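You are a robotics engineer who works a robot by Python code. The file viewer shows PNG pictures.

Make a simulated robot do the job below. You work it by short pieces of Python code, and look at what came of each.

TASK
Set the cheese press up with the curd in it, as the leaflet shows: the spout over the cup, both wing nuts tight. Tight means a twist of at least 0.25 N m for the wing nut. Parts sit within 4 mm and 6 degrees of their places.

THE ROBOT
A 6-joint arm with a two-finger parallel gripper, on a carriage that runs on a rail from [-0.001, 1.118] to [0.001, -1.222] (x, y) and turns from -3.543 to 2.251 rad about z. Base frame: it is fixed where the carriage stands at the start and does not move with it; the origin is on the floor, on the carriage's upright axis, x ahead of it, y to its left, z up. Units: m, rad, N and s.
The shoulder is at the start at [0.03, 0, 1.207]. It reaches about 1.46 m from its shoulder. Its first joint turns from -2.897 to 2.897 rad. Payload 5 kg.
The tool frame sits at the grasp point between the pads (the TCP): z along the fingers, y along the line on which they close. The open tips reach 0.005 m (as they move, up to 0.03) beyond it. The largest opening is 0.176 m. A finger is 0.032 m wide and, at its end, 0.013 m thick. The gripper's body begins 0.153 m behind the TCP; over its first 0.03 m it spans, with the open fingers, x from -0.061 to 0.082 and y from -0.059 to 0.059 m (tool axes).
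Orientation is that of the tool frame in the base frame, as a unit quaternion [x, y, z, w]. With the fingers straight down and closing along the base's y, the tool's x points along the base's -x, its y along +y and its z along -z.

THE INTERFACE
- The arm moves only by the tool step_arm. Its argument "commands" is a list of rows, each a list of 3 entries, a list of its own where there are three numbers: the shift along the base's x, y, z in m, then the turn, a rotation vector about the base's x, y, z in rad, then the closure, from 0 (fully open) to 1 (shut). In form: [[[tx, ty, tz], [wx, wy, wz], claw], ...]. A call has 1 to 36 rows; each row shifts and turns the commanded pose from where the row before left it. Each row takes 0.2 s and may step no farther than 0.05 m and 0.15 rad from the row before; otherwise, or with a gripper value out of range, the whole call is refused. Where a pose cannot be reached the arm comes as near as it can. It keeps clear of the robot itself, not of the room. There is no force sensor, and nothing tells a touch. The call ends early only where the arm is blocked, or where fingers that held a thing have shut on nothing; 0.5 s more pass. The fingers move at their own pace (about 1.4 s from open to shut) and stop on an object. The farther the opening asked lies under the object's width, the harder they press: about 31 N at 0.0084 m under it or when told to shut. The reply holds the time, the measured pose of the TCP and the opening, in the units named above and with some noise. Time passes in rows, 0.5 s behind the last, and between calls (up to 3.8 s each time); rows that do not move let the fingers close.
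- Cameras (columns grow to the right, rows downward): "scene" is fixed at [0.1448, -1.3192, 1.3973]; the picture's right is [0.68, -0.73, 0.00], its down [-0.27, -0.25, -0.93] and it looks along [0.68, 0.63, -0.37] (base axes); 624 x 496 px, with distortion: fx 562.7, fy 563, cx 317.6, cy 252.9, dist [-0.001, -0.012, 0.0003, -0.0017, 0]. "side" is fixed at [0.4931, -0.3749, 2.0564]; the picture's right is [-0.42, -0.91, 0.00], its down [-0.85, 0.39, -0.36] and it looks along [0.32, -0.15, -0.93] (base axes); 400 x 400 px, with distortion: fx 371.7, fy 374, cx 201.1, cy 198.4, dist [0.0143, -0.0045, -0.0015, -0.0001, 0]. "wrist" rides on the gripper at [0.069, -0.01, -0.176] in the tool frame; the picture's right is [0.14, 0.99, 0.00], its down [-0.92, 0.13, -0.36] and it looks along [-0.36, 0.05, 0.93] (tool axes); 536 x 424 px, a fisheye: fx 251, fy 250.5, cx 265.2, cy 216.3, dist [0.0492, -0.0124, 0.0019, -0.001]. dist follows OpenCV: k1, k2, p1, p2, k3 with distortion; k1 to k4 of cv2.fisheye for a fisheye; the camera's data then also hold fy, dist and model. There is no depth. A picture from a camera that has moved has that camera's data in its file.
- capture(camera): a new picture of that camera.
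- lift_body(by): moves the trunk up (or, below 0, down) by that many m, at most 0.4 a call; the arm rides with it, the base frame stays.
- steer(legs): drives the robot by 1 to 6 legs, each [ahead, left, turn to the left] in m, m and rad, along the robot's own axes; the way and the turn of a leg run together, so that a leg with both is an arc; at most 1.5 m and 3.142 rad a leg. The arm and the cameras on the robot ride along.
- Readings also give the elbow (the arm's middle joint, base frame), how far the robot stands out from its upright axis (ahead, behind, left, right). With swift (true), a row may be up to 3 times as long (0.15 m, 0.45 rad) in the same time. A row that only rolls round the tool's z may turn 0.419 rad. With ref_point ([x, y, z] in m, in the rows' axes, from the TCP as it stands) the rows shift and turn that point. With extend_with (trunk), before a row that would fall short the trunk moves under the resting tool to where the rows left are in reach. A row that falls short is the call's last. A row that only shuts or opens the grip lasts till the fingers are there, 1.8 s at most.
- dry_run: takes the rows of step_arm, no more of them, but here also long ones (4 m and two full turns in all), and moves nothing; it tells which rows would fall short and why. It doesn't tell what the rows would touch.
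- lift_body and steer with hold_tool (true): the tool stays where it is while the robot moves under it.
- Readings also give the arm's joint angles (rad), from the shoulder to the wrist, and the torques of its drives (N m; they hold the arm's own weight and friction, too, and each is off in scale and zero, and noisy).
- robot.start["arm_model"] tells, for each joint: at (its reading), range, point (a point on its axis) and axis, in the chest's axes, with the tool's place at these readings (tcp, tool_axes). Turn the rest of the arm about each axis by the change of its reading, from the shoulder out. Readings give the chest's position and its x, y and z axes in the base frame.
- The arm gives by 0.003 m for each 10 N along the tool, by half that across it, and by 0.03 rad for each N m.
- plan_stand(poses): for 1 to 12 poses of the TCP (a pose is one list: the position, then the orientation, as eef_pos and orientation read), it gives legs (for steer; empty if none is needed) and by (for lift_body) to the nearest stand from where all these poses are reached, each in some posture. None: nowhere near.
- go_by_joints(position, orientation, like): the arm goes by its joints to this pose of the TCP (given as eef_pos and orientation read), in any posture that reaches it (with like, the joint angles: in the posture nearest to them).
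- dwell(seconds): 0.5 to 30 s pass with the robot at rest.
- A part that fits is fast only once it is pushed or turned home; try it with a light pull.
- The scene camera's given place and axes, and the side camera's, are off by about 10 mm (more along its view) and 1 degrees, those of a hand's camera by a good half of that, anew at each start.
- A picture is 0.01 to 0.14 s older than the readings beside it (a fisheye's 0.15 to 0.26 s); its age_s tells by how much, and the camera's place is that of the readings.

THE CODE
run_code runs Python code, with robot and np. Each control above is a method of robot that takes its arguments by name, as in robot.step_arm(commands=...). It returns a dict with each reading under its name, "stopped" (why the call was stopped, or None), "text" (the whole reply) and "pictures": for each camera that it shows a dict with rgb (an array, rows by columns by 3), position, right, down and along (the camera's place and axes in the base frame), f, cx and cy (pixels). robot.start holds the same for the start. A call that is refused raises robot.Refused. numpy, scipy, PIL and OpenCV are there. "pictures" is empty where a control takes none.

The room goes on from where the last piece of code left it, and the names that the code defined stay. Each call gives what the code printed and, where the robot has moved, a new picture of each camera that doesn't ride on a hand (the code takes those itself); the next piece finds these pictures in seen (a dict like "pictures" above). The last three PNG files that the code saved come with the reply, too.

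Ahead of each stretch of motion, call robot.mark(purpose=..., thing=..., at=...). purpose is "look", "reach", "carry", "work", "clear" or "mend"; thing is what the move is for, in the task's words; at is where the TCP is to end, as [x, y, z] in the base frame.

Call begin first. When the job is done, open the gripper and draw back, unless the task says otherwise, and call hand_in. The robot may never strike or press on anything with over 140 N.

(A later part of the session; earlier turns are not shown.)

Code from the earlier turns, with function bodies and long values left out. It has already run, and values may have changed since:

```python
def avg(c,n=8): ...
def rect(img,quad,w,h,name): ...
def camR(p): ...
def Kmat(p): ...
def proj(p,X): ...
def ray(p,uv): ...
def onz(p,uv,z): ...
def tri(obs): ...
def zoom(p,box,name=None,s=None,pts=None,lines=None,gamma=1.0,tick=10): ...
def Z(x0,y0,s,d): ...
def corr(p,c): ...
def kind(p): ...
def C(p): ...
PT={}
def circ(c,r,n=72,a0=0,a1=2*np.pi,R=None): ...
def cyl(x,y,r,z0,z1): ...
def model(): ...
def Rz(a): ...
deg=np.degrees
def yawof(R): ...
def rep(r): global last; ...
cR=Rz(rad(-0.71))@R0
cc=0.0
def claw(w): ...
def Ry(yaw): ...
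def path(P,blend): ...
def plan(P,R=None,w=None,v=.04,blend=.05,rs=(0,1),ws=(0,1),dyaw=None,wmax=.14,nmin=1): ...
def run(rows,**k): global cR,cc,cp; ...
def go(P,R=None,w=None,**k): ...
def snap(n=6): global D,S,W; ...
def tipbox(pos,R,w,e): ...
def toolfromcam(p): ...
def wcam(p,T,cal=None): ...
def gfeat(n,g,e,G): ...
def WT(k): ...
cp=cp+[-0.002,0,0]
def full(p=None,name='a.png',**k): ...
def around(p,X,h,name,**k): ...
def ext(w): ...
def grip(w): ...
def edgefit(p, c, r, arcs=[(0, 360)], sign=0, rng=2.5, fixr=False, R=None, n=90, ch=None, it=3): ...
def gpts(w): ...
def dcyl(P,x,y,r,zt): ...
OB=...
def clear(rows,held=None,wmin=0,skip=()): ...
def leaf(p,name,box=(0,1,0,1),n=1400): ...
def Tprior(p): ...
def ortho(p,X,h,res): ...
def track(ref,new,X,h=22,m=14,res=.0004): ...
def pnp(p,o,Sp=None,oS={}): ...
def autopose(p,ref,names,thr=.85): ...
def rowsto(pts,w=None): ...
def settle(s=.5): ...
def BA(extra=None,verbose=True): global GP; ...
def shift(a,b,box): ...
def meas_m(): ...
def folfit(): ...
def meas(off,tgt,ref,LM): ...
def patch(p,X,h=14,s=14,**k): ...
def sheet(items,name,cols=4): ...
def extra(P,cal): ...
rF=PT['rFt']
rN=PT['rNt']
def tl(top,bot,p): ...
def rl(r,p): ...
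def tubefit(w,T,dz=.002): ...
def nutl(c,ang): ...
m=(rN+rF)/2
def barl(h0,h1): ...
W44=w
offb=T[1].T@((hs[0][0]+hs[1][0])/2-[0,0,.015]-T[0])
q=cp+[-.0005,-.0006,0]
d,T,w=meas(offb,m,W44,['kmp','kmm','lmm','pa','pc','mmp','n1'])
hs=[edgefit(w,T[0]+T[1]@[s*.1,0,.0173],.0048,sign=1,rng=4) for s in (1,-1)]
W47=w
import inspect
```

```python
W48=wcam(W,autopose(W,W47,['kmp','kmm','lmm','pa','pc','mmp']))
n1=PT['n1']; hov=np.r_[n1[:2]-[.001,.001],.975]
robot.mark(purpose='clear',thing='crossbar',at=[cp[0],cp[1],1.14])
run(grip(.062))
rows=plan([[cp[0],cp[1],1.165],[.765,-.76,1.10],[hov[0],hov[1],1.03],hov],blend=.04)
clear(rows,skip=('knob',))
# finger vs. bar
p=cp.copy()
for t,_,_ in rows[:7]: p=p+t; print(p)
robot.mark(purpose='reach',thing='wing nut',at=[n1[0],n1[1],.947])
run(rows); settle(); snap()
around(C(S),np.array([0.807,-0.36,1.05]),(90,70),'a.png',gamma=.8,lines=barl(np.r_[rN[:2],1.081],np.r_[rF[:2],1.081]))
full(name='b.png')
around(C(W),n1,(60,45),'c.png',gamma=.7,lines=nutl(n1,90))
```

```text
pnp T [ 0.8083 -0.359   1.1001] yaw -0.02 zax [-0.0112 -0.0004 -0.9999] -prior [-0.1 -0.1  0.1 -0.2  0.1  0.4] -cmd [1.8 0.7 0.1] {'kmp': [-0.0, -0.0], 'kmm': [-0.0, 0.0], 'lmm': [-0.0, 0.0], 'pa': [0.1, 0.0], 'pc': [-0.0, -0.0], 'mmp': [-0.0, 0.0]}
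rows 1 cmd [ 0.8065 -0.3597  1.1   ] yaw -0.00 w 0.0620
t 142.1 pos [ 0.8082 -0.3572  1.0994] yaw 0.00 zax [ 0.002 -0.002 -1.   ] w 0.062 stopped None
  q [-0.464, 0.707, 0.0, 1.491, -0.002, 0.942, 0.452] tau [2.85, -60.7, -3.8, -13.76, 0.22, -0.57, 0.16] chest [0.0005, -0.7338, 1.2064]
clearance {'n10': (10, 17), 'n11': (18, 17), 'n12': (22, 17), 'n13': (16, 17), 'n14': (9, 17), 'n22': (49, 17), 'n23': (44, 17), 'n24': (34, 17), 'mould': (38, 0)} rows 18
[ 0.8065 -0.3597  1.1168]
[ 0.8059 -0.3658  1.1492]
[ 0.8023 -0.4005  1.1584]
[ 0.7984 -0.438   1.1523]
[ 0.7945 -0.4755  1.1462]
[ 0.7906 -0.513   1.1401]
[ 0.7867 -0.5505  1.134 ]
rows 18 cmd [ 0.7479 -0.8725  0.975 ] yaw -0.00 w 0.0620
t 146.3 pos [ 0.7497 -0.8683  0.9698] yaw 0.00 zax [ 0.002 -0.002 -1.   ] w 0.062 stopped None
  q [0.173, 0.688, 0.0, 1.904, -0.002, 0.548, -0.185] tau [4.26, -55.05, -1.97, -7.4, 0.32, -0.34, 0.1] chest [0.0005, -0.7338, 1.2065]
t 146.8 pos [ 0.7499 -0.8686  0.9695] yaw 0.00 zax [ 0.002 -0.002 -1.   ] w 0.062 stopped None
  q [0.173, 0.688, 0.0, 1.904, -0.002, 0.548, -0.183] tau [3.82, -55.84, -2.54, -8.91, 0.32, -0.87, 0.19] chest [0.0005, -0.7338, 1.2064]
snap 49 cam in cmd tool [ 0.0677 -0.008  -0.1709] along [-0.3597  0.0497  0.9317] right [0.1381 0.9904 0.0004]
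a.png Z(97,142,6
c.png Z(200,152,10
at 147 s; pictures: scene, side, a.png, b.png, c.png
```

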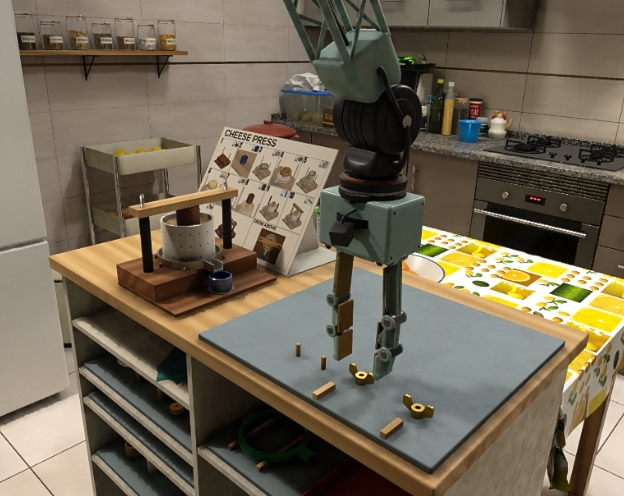

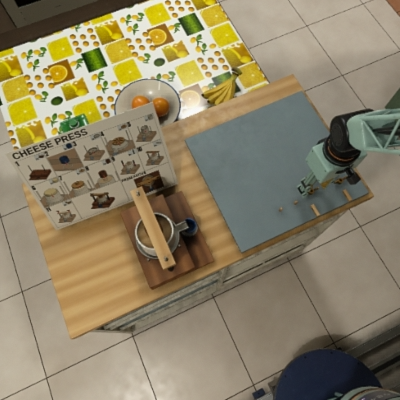

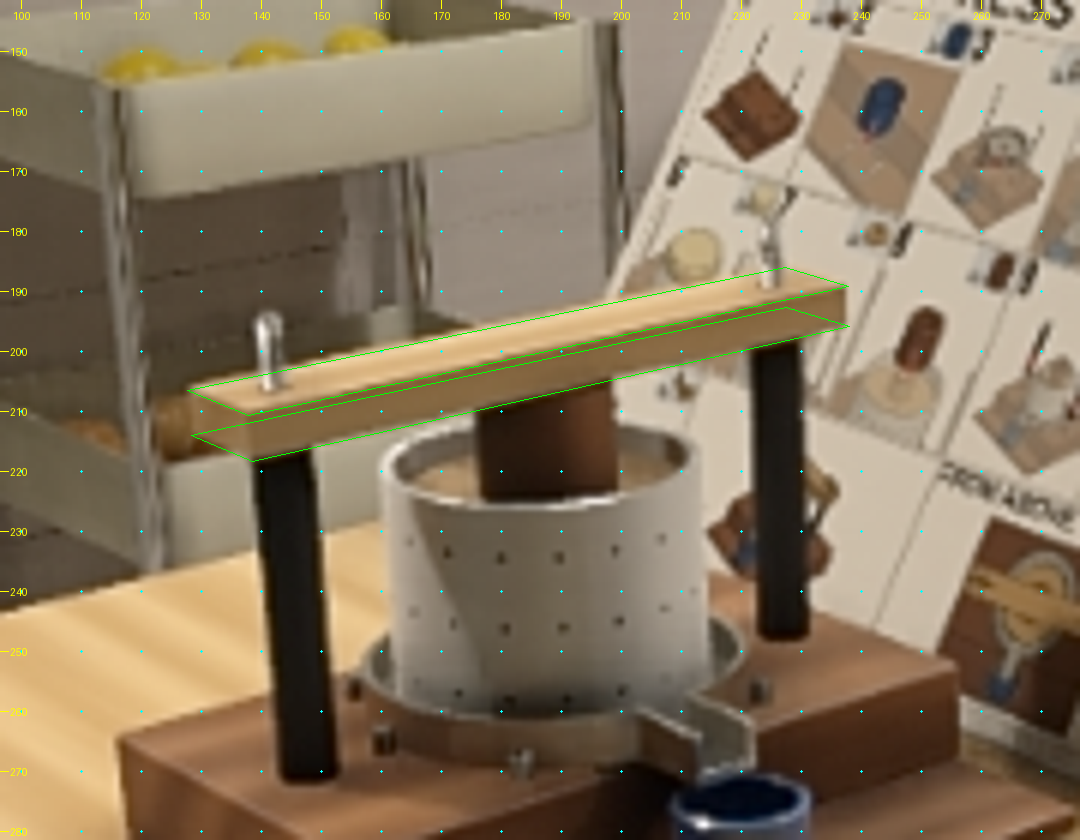

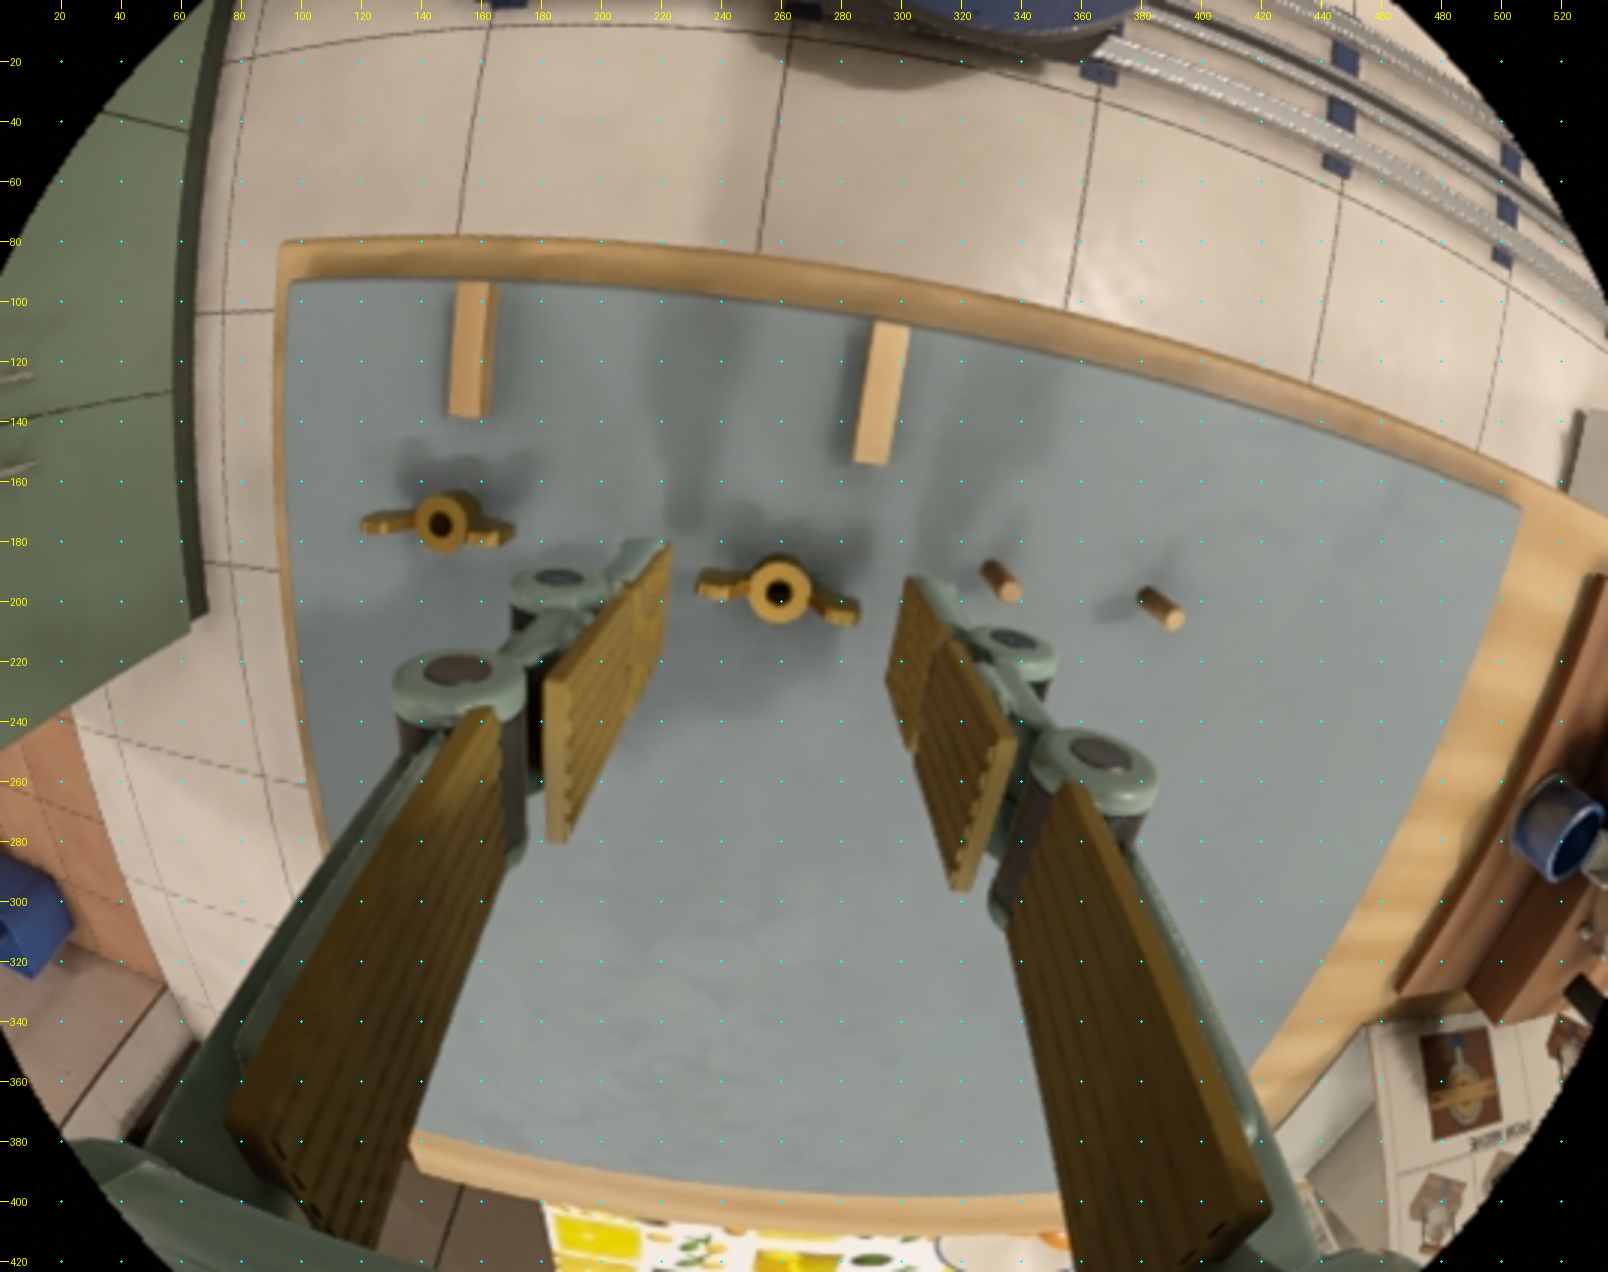

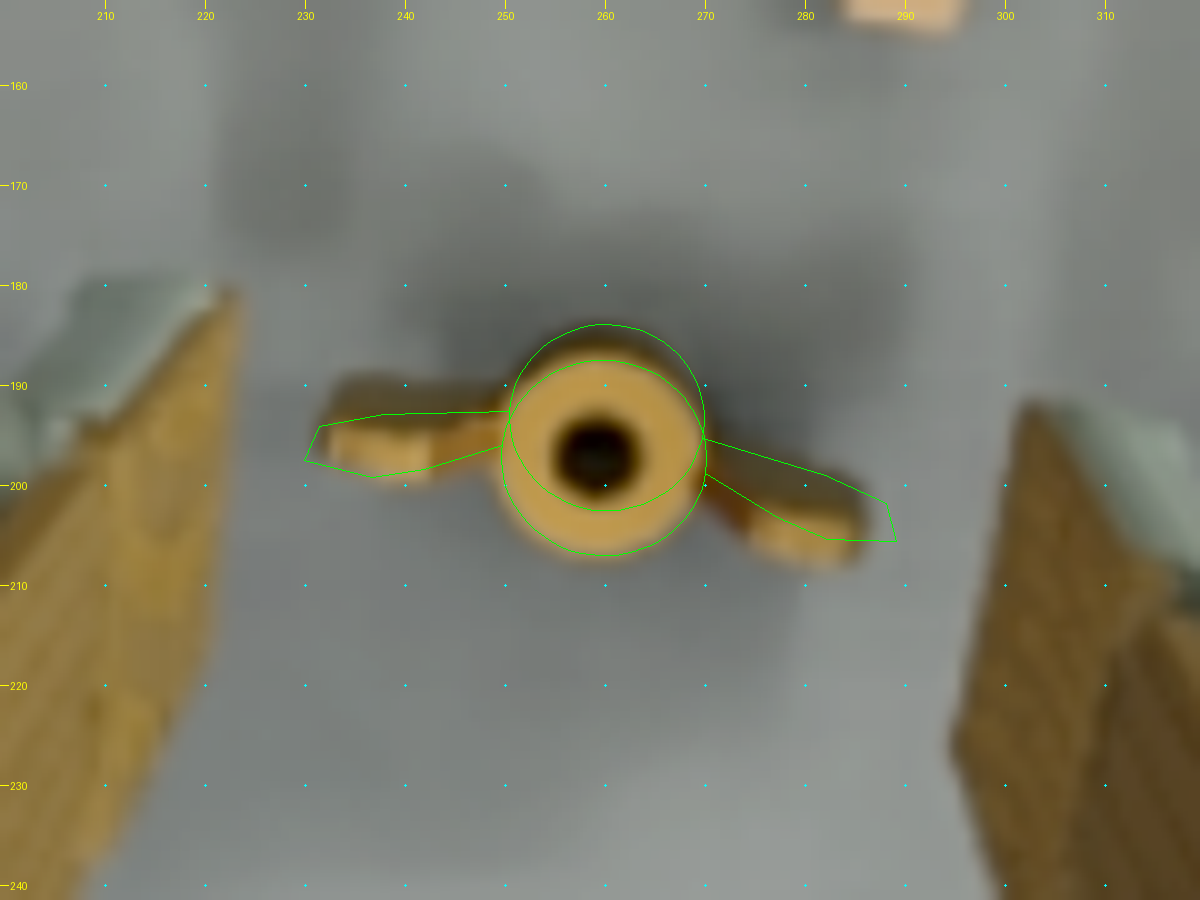

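```python
T=Tprior(W); w=wcam(W,T); print(T[0])
for n in ('n1','n2'):
    print(n,edgefit(w,PT[n],.0042,sign=1),edgefit(w,PT[n],.009,sign=-1,ch=[1,0,-1],arcs=[(-60,60),(120,240)]))
o={n:proj(w,edgefit(w,PT[n],.0042,sign=1)[0])[0] for n in ('n1','n2')}
T49=pnp(W,o); W49=wcam(W,T49); S49=S
def fingl(T,w_):
    e=ext(w_); L=[]
    for s in (1,-1):
        c=np.array([[-.016,s*w_/2,e-.03],[-.016,s*w_/2,e],[.016,s*w_/2,e],[.016,s*w_/2,e-.03]]); L.append(c@T[1].T+T[0])
        c=np.array([[-.016,s*w_/2,e],[-.016,s*(w_/2+.013),e],[.016,s*(w_/2+.013),e],[.016,s*w_/2,e]]); L.append(c@T[1].T+T[0])
    return L
around(C(S),(PT['n1']+PT['n2'])/2+[0,.02,.01],(60,40),'a.png',gamma=.8,lines=nutl(PT['n2'],90)[:2]+fingl(T49,.062))
around(W49,PT['n2'],(35,25),'b.png',gamma=.7)
around(W49,PT['n1'],(70,50),'c.png',gamma=.7,lines=fingl(T49,.062))
```

```text
[ 0.7497 -0.8698  0.9698]
n1 (array([ 0.749 , -0.871 ,  0.9236]), np.float64(0.004013669350931134), np.float64(0.07088194649699056)) (array([ 0.7488, -0.8708,  0.9236]), np.float64(0.009116460057305866), np.float64(0.051617072924235105))
n2 (array([ 0.741 , -0.9757,  0.9235]), np.float64(0.004065257373011605), np.float64(0.07260623809341848)) (array([ 0.741 , -0.9755,  0.9235]), np.float64(0.008929977437015249), np.float64(0.0816715237668525))
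pnp T [ 0.7496 -0.8702  0.9699] yaw 0.01 zax [ 0.0018 -0.0014 -1.    ] -prior [-0.1 -0.5  0.2 -0.3  0.   0.1] -cmd [ 1.7  2.2 -5.1] {'n1': [0.0, -0.0], 'n2': [-0.1, 0.0]}
a.png Z(317,338,10
b.png Z(111,149,17
c.png Z(189,147,8
at 147 s; pictures: a.png, b.png, c.png
```

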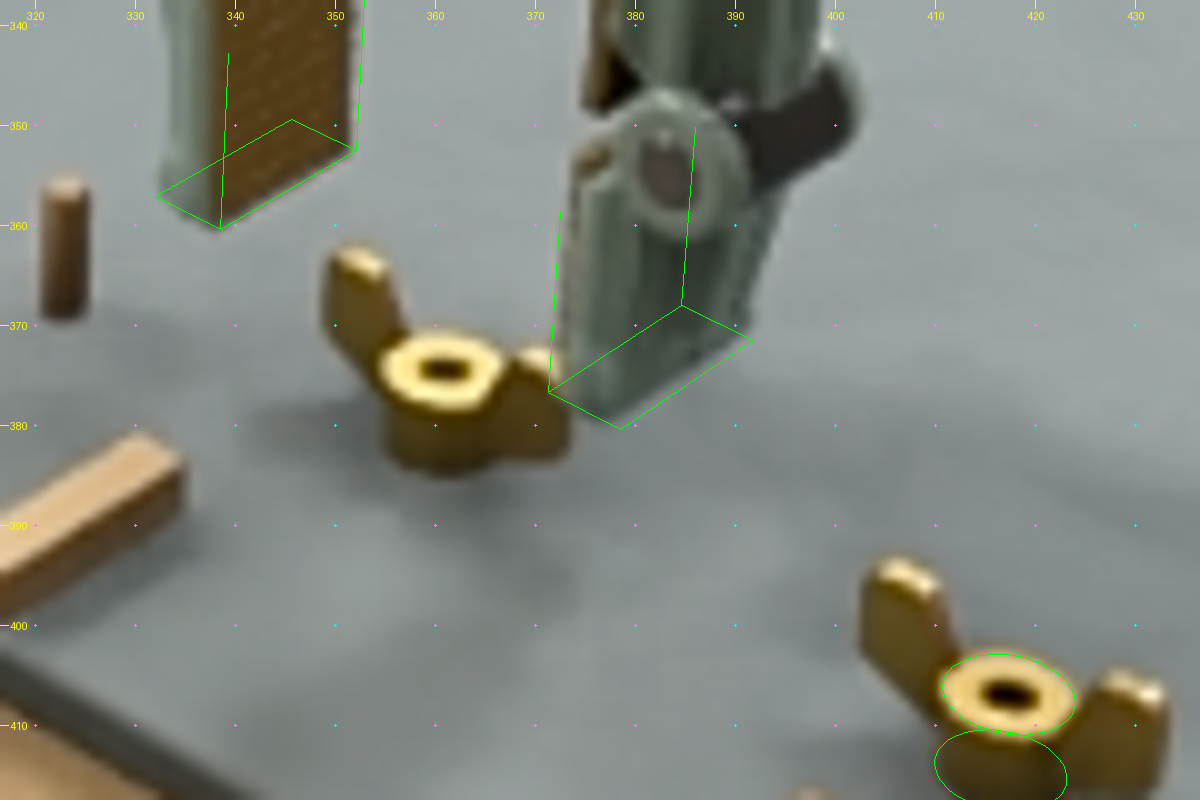

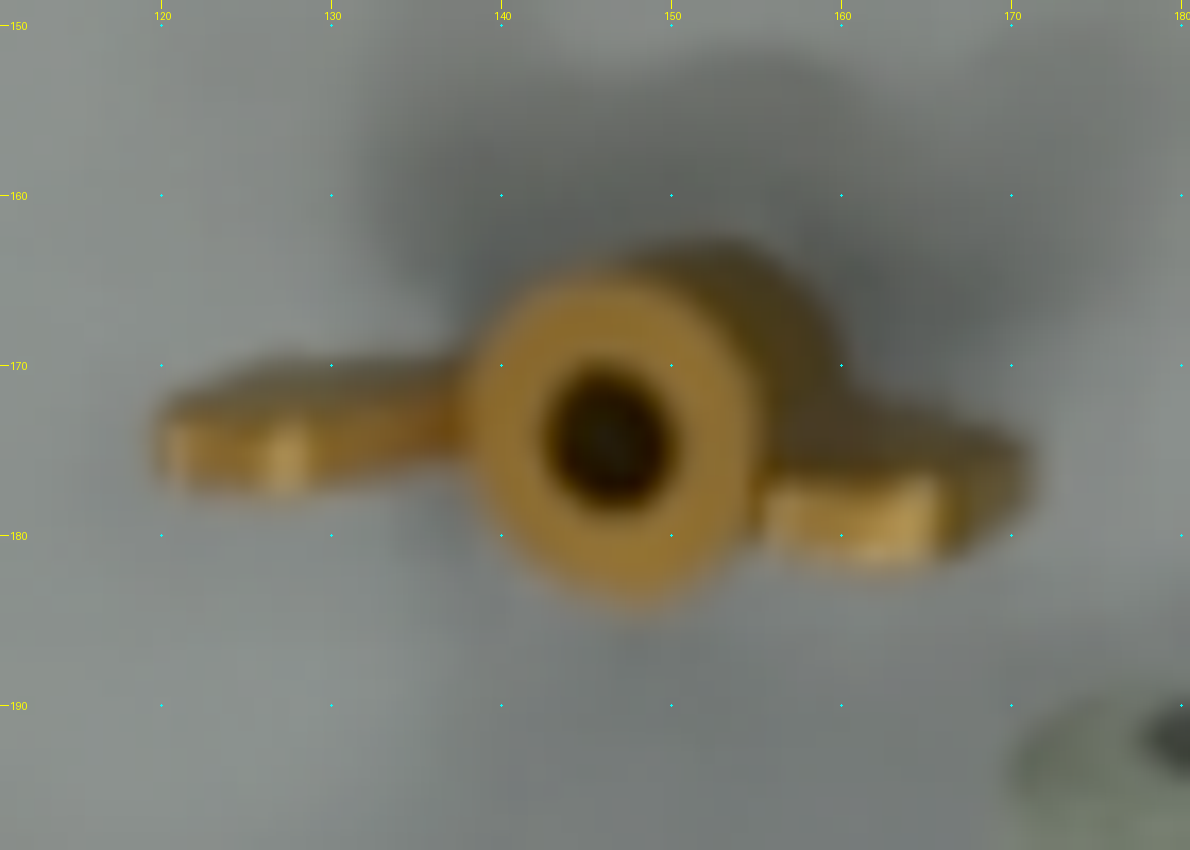

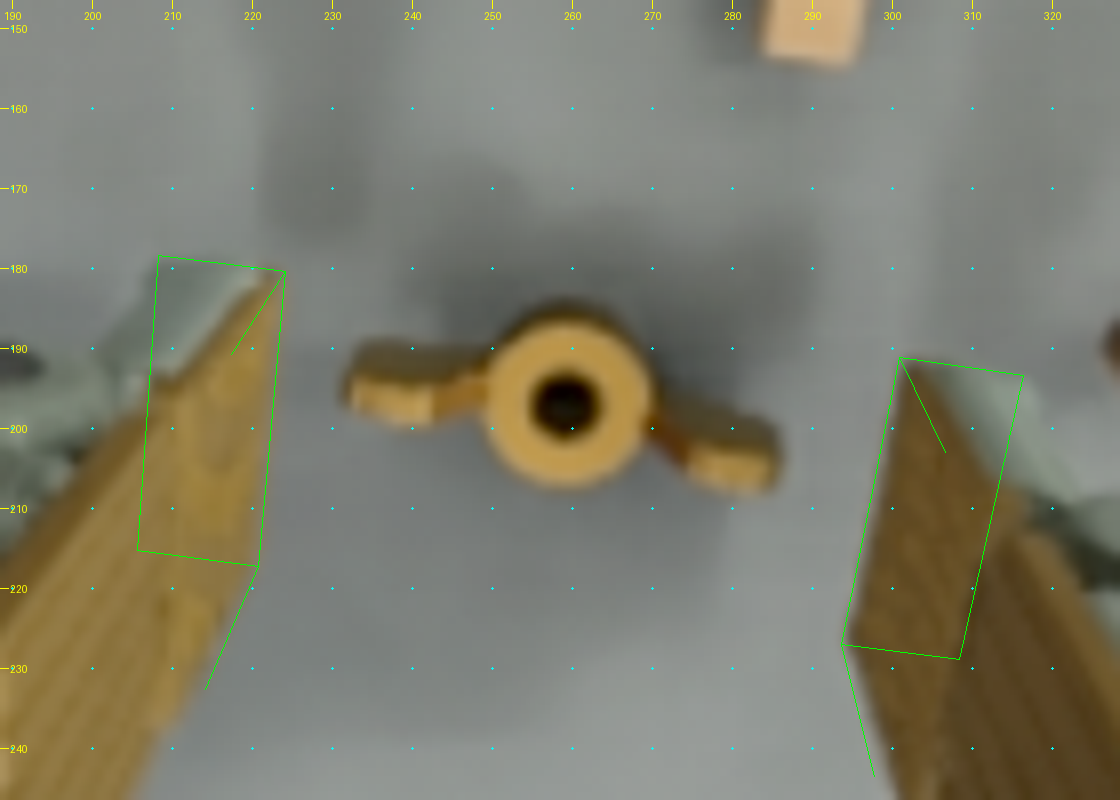

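```python
a=onz(W49,(237.5,196.7),.935); b=onz(W49,(280,205.2),.935); print(a,b,deg(np.arctan2(*(b-a).ravel()[1::-1])))
a2=onz(W49,(124.3,175.3),.935); b2=onz(W49,(160.7,179.0),.935); print(a2,b2,deg(np.arctan2(*(b2-a2).ravel()[1::-1])))
y1=deg(np.arctan2(*(b-a).ravel()[1::-1]))-90
d=np.r_[n1[:2],.947]-T49[0]; print(d,y1)
go([cp+d],R=Ry(y1),v=.012)
run(grip(.036)); settle(); snap()
T=Tprior(W); w=wcam(W,T); print(T[0])
c,r_,e=edgefit(w,PT['n1'],.0042,sign=1); print(c,r_,e,'in tool',T[1].T@(c-T[0]))
around(w,PT['n1'],(70,50),'b.png',gamma=.7,lines=fingl(T,last['grip_width'])+[circ(c,.009)])
around(C(S),PT['n1'],(45,35),'a.png',gamma=.8,lines=fingl(T,last['grip_width']))
```

```text
[ 0.7474 -0.8896  0.935 ] [ 0.7497 -0.8535  0.935 ] 86.30835848389768
[ 0.7407 -0.9931  0.935 ] [ 0.7404 -0.9571  0.935 ] 90.52592488069963
[-0.0007 -0.0012 -0.0229] -3.6916415161023224
rows 4 cmd [ 0.7472 -0.8737  0.9521] yaw -3.69 w 0.0620
t 148.0 pos [ 0.7485 -0.8731  0.9477] yaw -3.90 zax [-0.0001 -0.002  -1.    ] w 0.062 stopped None
  q [0.176, 0.716, 0.0, 1.911, -0.002, 0.517, -0.12] tau [3.14, -59.65, -3.78, -9.67, 0.06, -0.58, 0.38] chest [0.0005, -0.7339, 1.2064]
rows 1 cmd [ 0.7472 -0.8737  0.9521] yaw -3.69 w 0.0360
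t 148.8 pos [ 0.7485 -0.8731  0.9479] yaw -3.90 zax [-0.0001 -0.002  -1.    ] w 0.0475 stopped None
  q [0.176, 0.714, 0.0, 1.911, -0.002, 0.517, -0.12] tau [3.28, -56.92, -4.65, -8.84, 0.19, -0.39, 0.4] chest [0.0005, -0.7339, 1.2064]
t 149.3 pos [ 0.7485 -0.8731  0.9479] yaw -3.90 zax [-0.0001 -0.002  -1.    ] w 0.0475 stopped None
  q [0.176, 0.714, 0.0, 1.911, -0.002, 0.517, -0.12] tau [2.9, -57.24, -2.48, -9.13, 0.34, -0.54, 0.35] chest [0.0005, -0.7339, 1.2064]
snap 50 cam in cmd tool [ 0.0679 -0.0078 -0.1733] along [-0.3607  0.0464  0.9315] right [0.1336 0.991  0.0024]
[ 0.7487 -0.8729  0.9487]
[ 0.7495 -0.8731  0.9236] 0.00403021123494007 0.07912242834642486 in tool [-0.0008 -0.0001  0.0251]
b.png Z(192,157,8
a.png Z(316,339,13
at 149 s; pictures: scene, side, b.png, a.png
```

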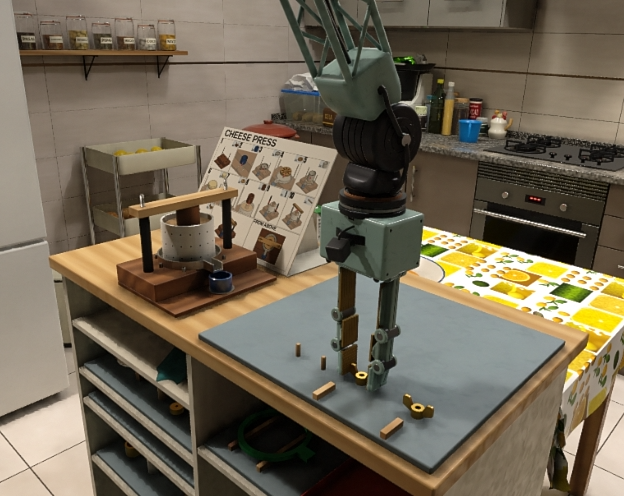

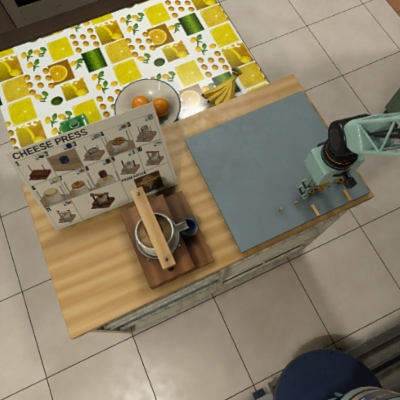

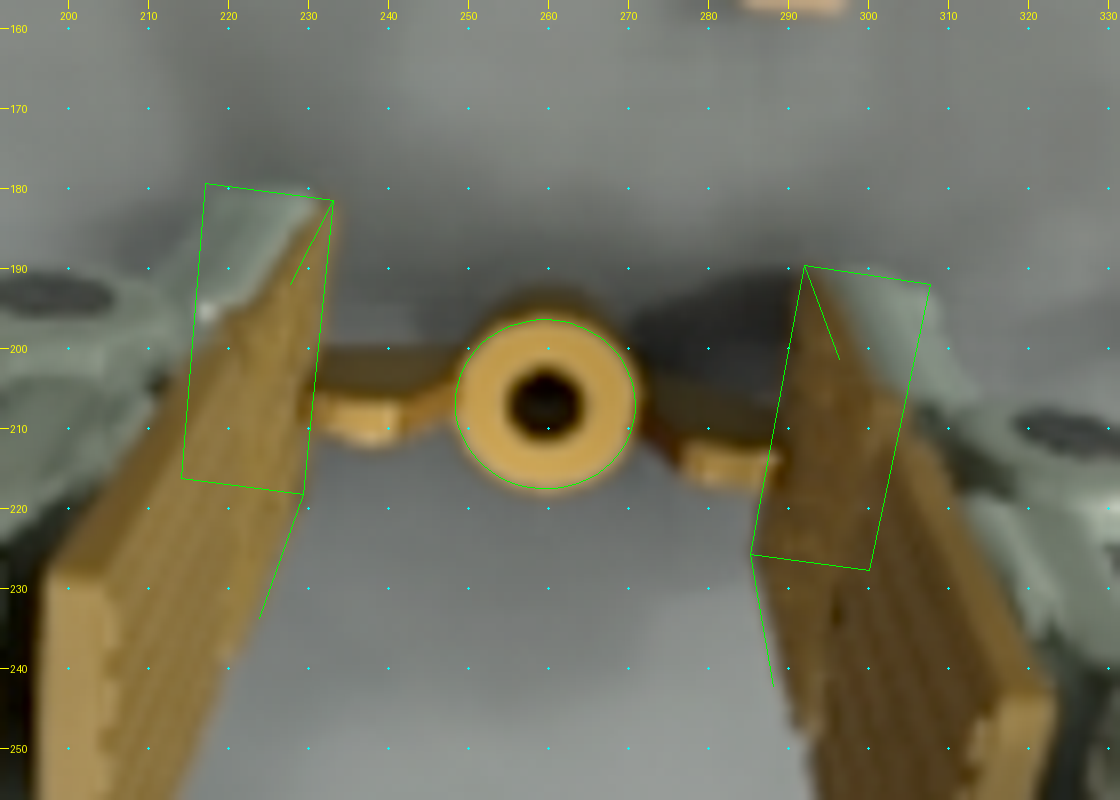

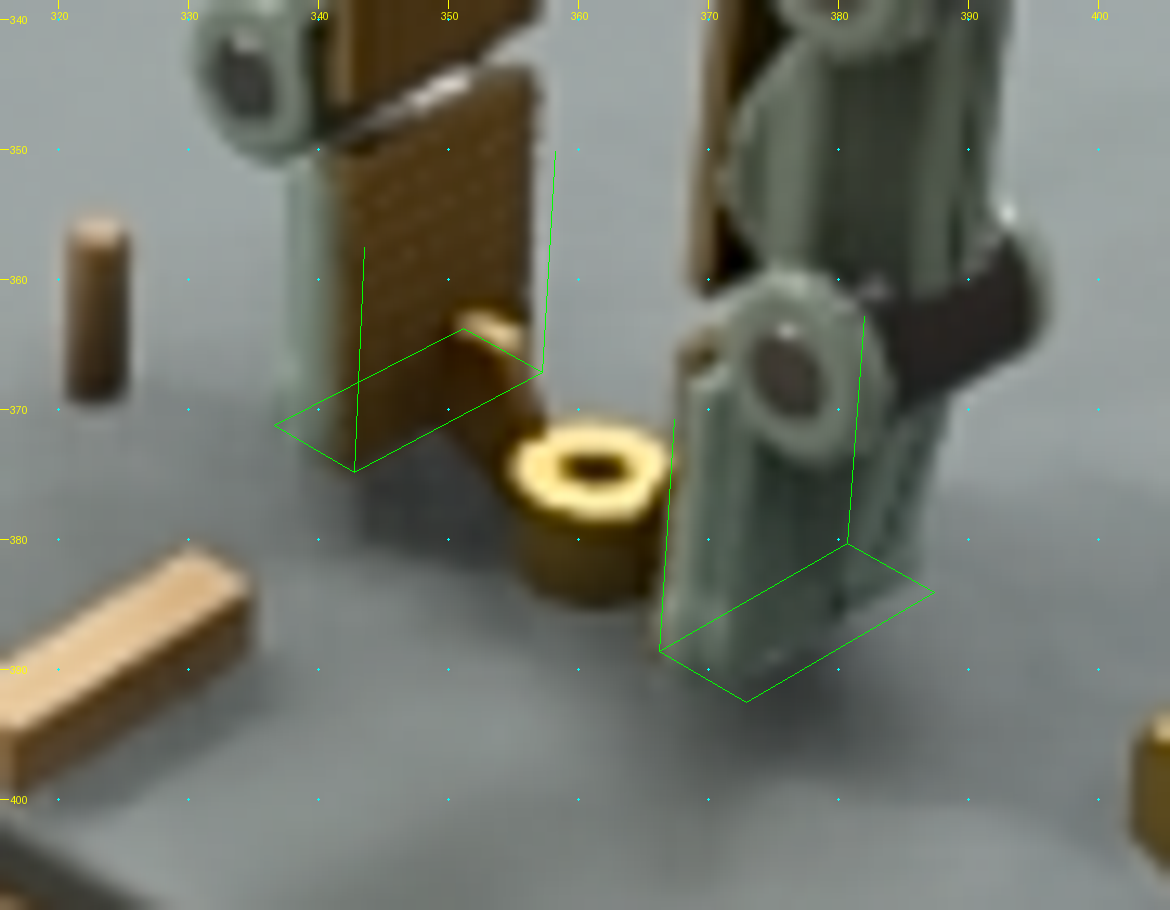

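```python
W50=w; T50=T; offN=T[1].T@(c-T[0]); uv50=proj(w,c)[0]
tgt=np.r_[rN[:2]-[.001,.001],1.181]
rows=plan([[cp[0],cp[1],1.03],[.725,-.62,1.185],[tgt[0],tgt[1]-.02,1.195],tgt],R=Ry(58),rs=(.08,.9),blend=.05)
clear(rows,held=np.array([[0,0,.0375]]),wmin=.046,skip=('n10','n11','n12','n13','n14'))
robot.mark(purpose='carry',thing='wing nut',at=[rN[0],rN[1],1.142])
run(rows); settle(); snap()
T=Tprior(W); w=wcam(W,T)
full(w,name='a.png',pts=np.array([PT[k] for k in ['kmp','kmm','lmm','pa','pc','mmp','rNt','rFt','kpp','kpm']]))
around(w,T[0]+T[1]@offN,(50,45),'b.png',gamma=.7,lines=[circ(T[0]+T[1]@offN,.009),circ(rN,.003),circ(np.r_[rN[:2],1.081],.004)]+barl(np.r_[rN[:2],1.081],np.r_[rF[:2],1.081])[:1])
around(C(S),rN+[0,0,.02],(35,35),'c.png',gamma=.8,lines=[circ(T[0]+T[1]@offN,.009),circ(rN,.003)])
```

```text
clearance {'rN': (39, 17), 'n22': (47, 0), 'n23': (42, 0), 'n24': (33, 0)} rows 18
rows 18 cmd [ 0.706  -0.3602  1.181 ] yaw 58.00 w 0.0360
t 153.4 pos [ 0.7063 -0.3588  1.1777] yaw 58.05 zax [-0.0051 -0.0074 -1.    ] w 0.0475 stopped None
  q [-0.524, 0.527, 0.0, 1.66, -0.005, 0.962, -0.497] tau [4.08, -53.15, -0.99, -15.15, 0.11, -0.37, 0.13] chest [0.0004, -0.734, 1.2064]
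t 153.9 pos [ 0.7069 -0.3588  1.1779] yaw 57.90 zax [-0.0025 -0.0037 -1.    ] w 0.0475 stopped None
  q [-0.522, 0.525, 0.0, 1.662, -0.003, 0.958, -0.499] tau [2.48, -51.96, -1.55, -13.91, 0.16, -0.97, 0.18] chest [0.0005, -0.7338, 1.2064]
snap 51 cam in cmd tool [ 0.0661 -0.0094 -0.1738] along [-0.3539  0.0488  0.934 ] right [ 0.1357  0.9907 -0.0003]
b.png Z(210,162,12
c.png Z(105,149,17
at 154 s; pictures: scene, side, a.png, b.png, c.png
```

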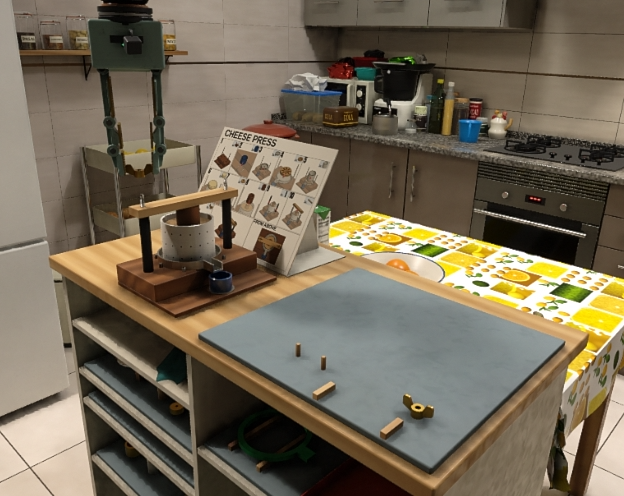

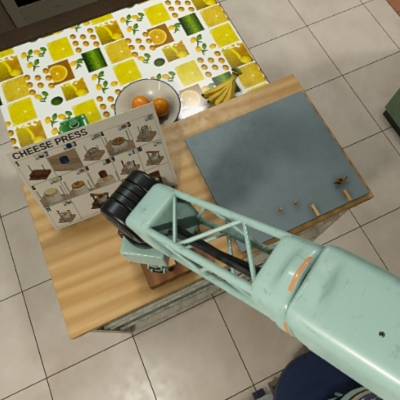

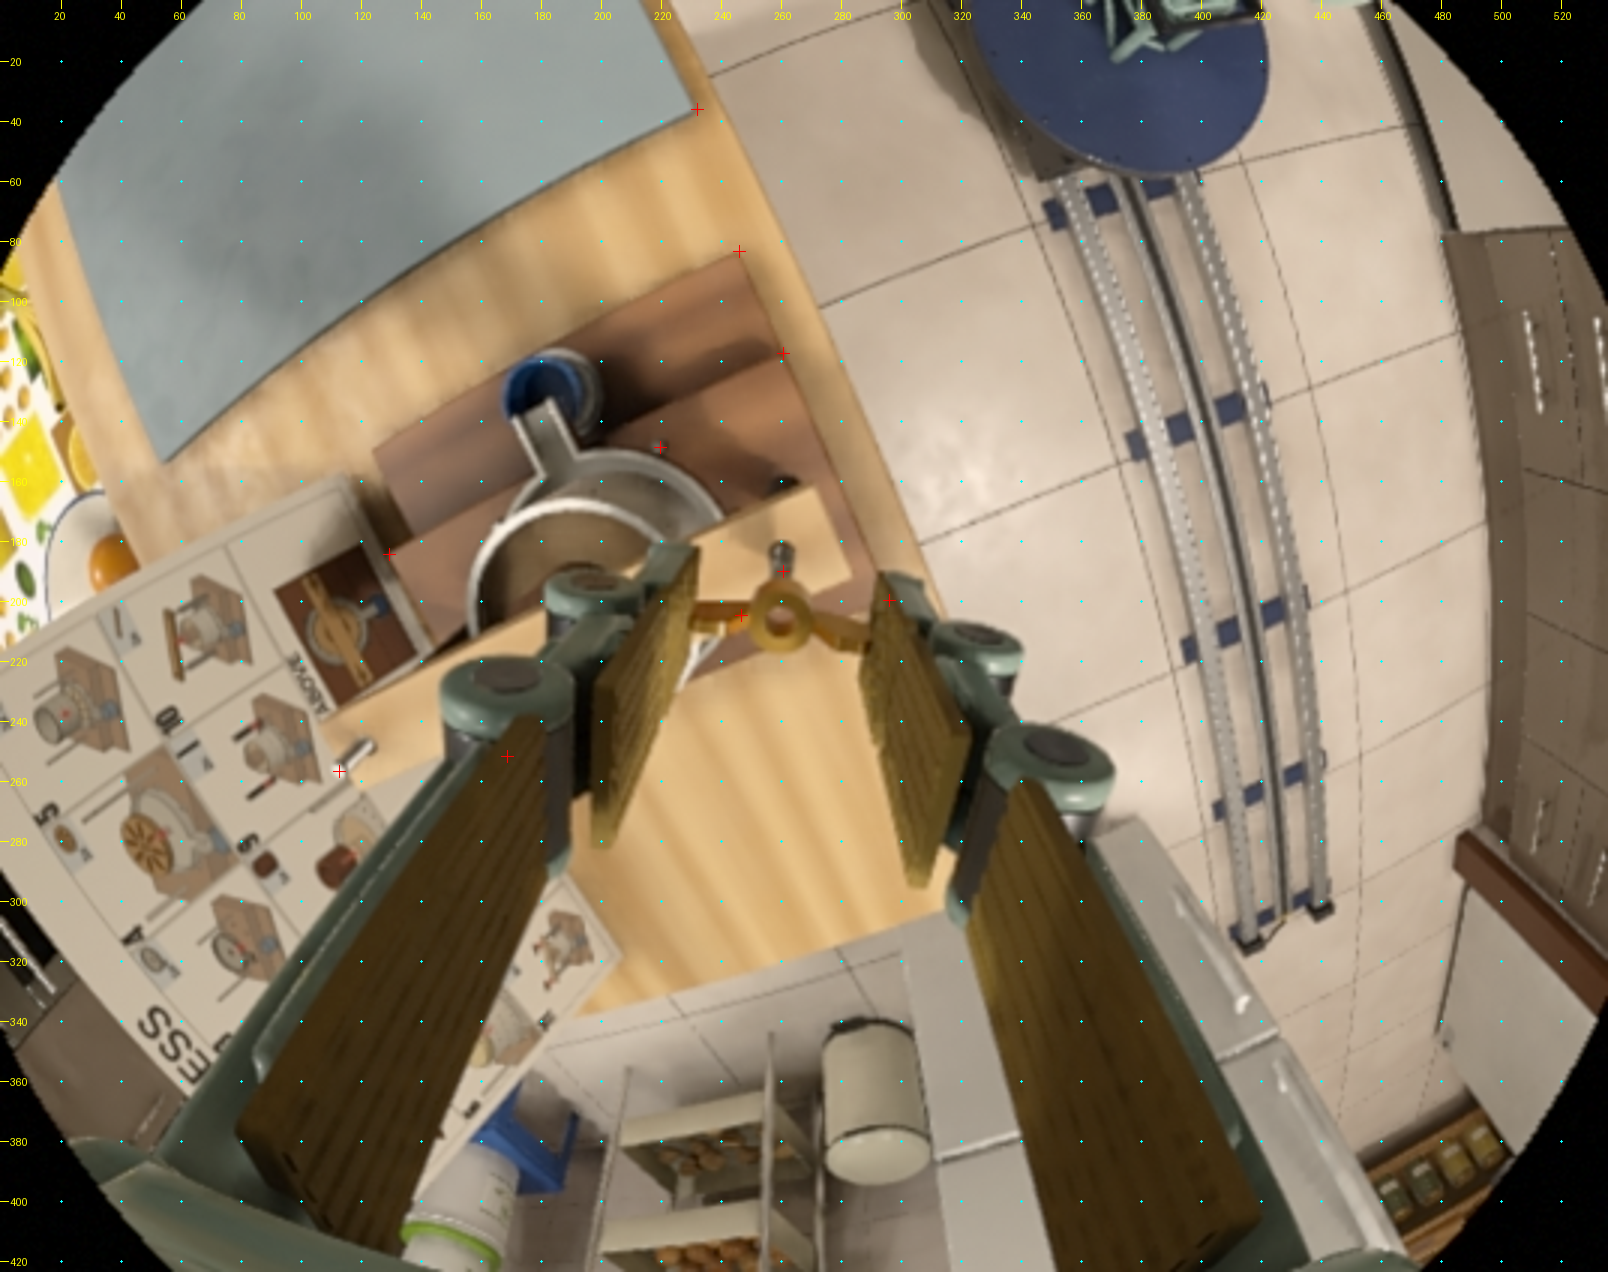

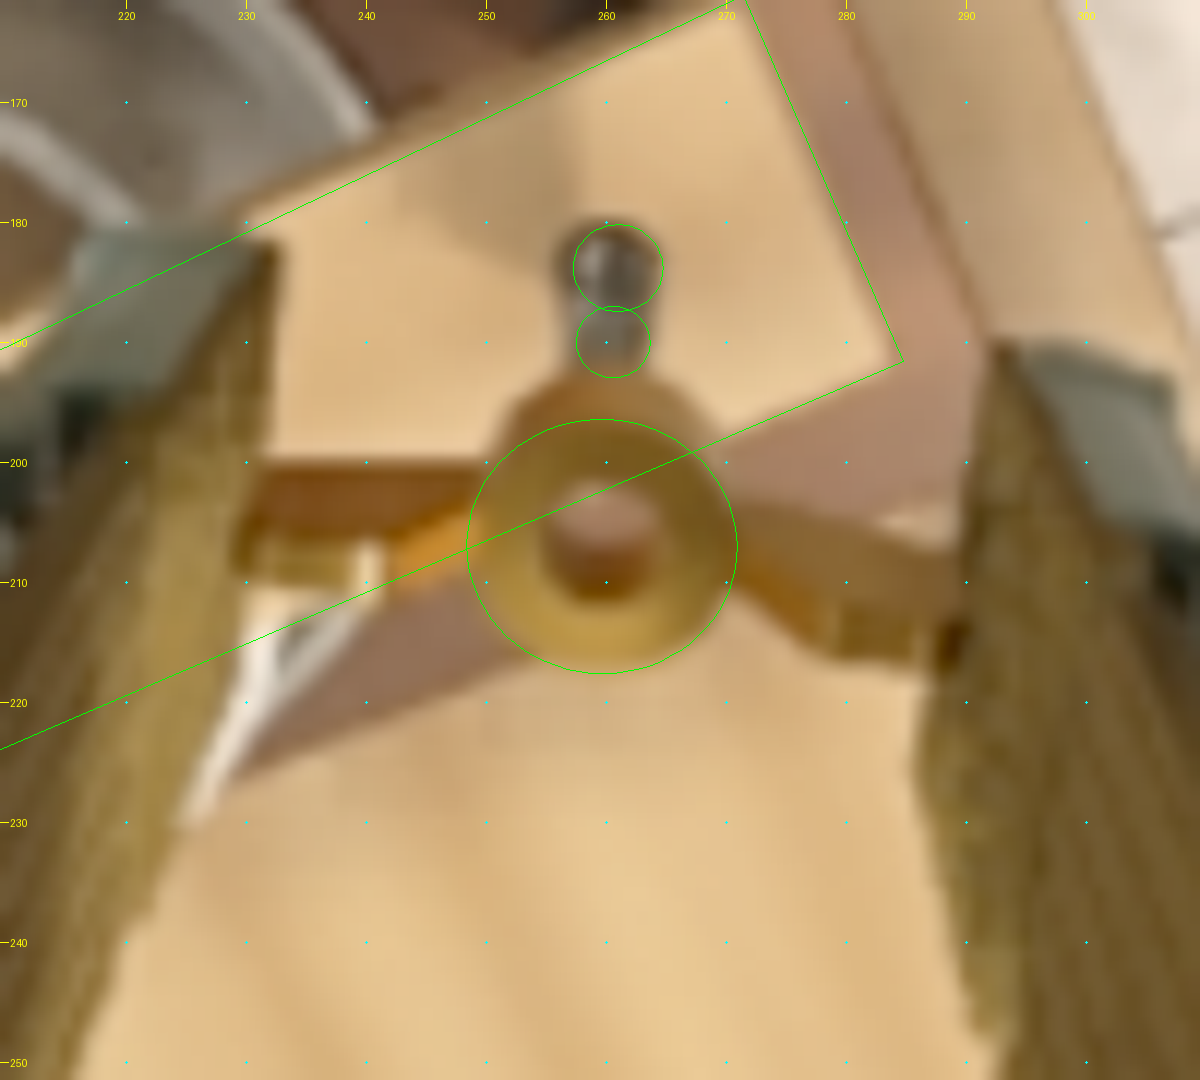

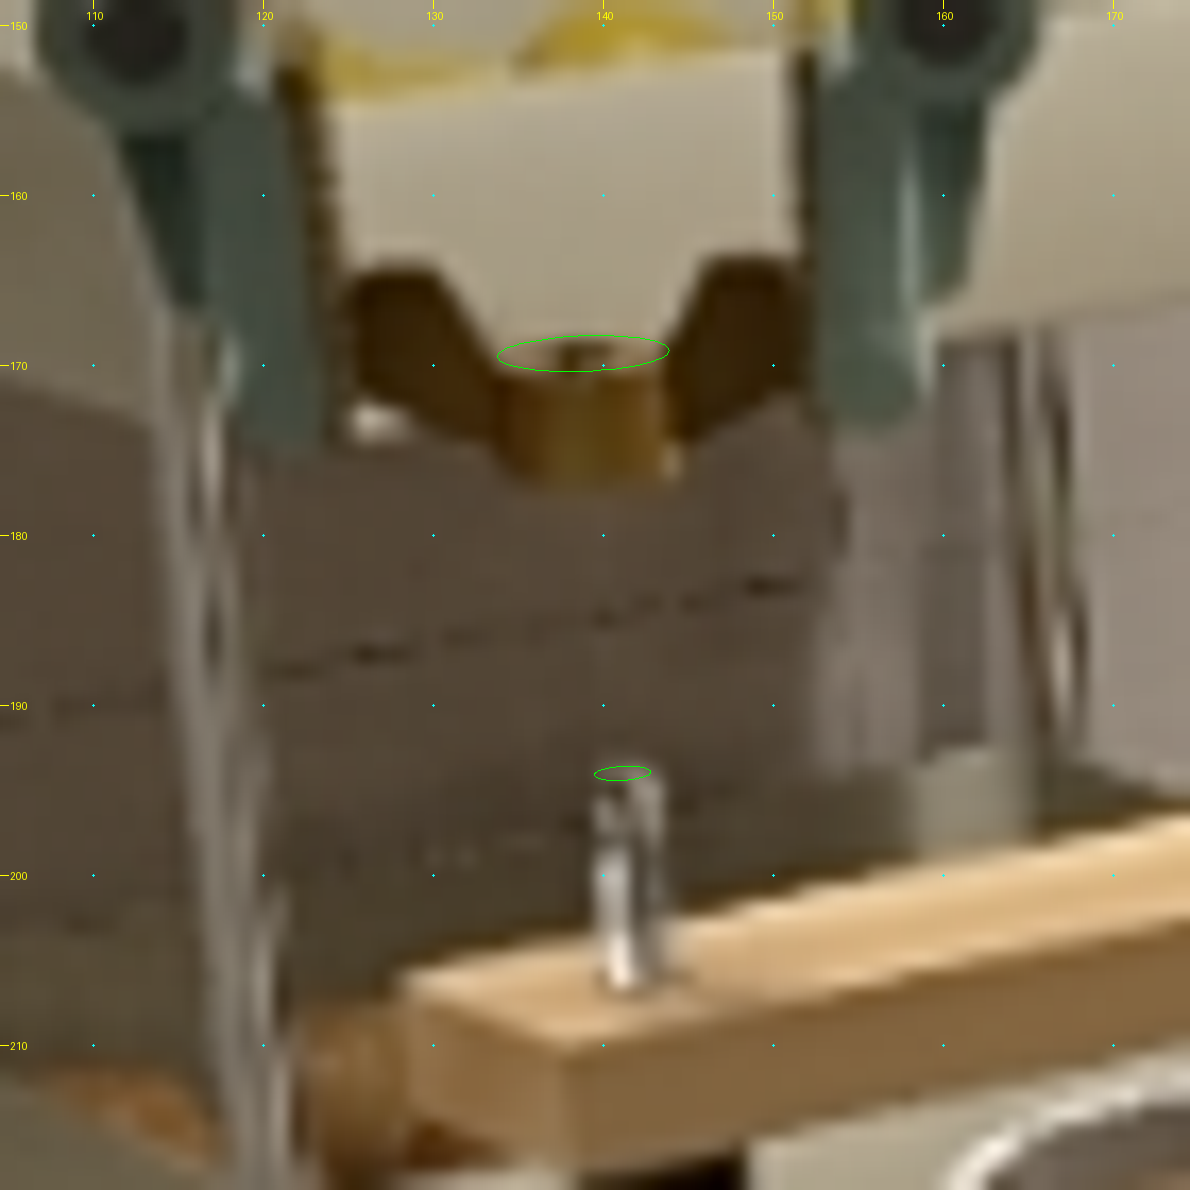

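```python
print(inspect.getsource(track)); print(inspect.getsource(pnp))
ct,r_,e=edgefit(w,rN-[0,0,.001],.004,sign=1,arcs=[(58+60,58+125),(58+235,58+300)],ch=[1,0,-.5],fixr=False); print(ct,r_,e)
chh,r_,e=edgefit(w,np.r_[rN[:2],1.081],.0048,sign=1,arcs=[(58+85,58+275)],ch=[1,0,-.5]); print(chh,r_,e)
cn,r_,e=edgefit(w,T[0]+T[1]@offN,.009,sign=1,ch=[0,0,1],arcs=[(58-70,58+70)]); print('nut',cn,r_,e,T[1].T@(cn-T[0]))
cb,r_,e=edgefit(w,T[0]+T[1]@(offN+[0,0,.012]),.009,sign=1,ch=[0,0,1],arcs=[(58+110,58+160),(58+200,58+250)],fixr=True); print('nut bottom',cb,r_,e,T[1].T@(cb-T[0]))
T51=autopose(W,W48,['kmm','lmm','pc','mmp']); 
around(w,rN,(16,16),'b.png',gamma=.9)
around(w,rN+[0,0,-.02],(40,36),'a.png',gamma=1.2)
```

```text
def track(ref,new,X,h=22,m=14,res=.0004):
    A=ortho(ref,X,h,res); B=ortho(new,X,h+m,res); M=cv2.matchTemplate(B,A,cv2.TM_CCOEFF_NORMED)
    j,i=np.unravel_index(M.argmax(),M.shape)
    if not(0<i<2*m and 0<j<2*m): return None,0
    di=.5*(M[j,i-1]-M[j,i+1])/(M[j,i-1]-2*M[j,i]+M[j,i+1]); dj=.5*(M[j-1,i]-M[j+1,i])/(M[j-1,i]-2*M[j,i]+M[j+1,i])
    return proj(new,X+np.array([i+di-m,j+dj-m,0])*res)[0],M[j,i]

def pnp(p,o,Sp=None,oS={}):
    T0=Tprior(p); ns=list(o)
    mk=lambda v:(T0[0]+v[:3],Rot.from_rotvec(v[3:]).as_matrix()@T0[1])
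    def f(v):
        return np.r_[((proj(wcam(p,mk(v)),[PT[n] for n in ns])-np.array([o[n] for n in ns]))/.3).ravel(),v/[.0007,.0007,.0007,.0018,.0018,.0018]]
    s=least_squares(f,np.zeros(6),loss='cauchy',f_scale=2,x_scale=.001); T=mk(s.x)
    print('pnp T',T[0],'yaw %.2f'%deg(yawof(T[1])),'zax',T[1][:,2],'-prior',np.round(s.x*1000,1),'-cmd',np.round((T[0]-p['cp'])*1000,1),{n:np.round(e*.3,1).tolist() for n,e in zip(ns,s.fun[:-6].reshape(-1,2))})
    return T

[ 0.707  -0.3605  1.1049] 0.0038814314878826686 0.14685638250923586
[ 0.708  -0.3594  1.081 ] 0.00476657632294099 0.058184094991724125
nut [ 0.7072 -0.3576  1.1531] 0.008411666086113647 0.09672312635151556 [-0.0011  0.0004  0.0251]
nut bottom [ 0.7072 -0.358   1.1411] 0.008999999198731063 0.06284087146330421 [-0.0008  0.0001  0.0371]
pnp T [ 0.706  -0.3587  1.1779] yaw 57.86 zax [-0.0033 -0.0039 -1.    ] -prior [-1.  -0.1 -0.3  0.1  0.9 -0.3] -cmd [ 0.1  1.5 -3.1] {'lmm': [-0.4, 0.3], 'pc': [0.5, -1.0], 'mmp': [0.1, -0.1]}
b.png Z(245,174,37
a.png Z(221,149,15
at 154 s; pictures: b.png, a.png
```

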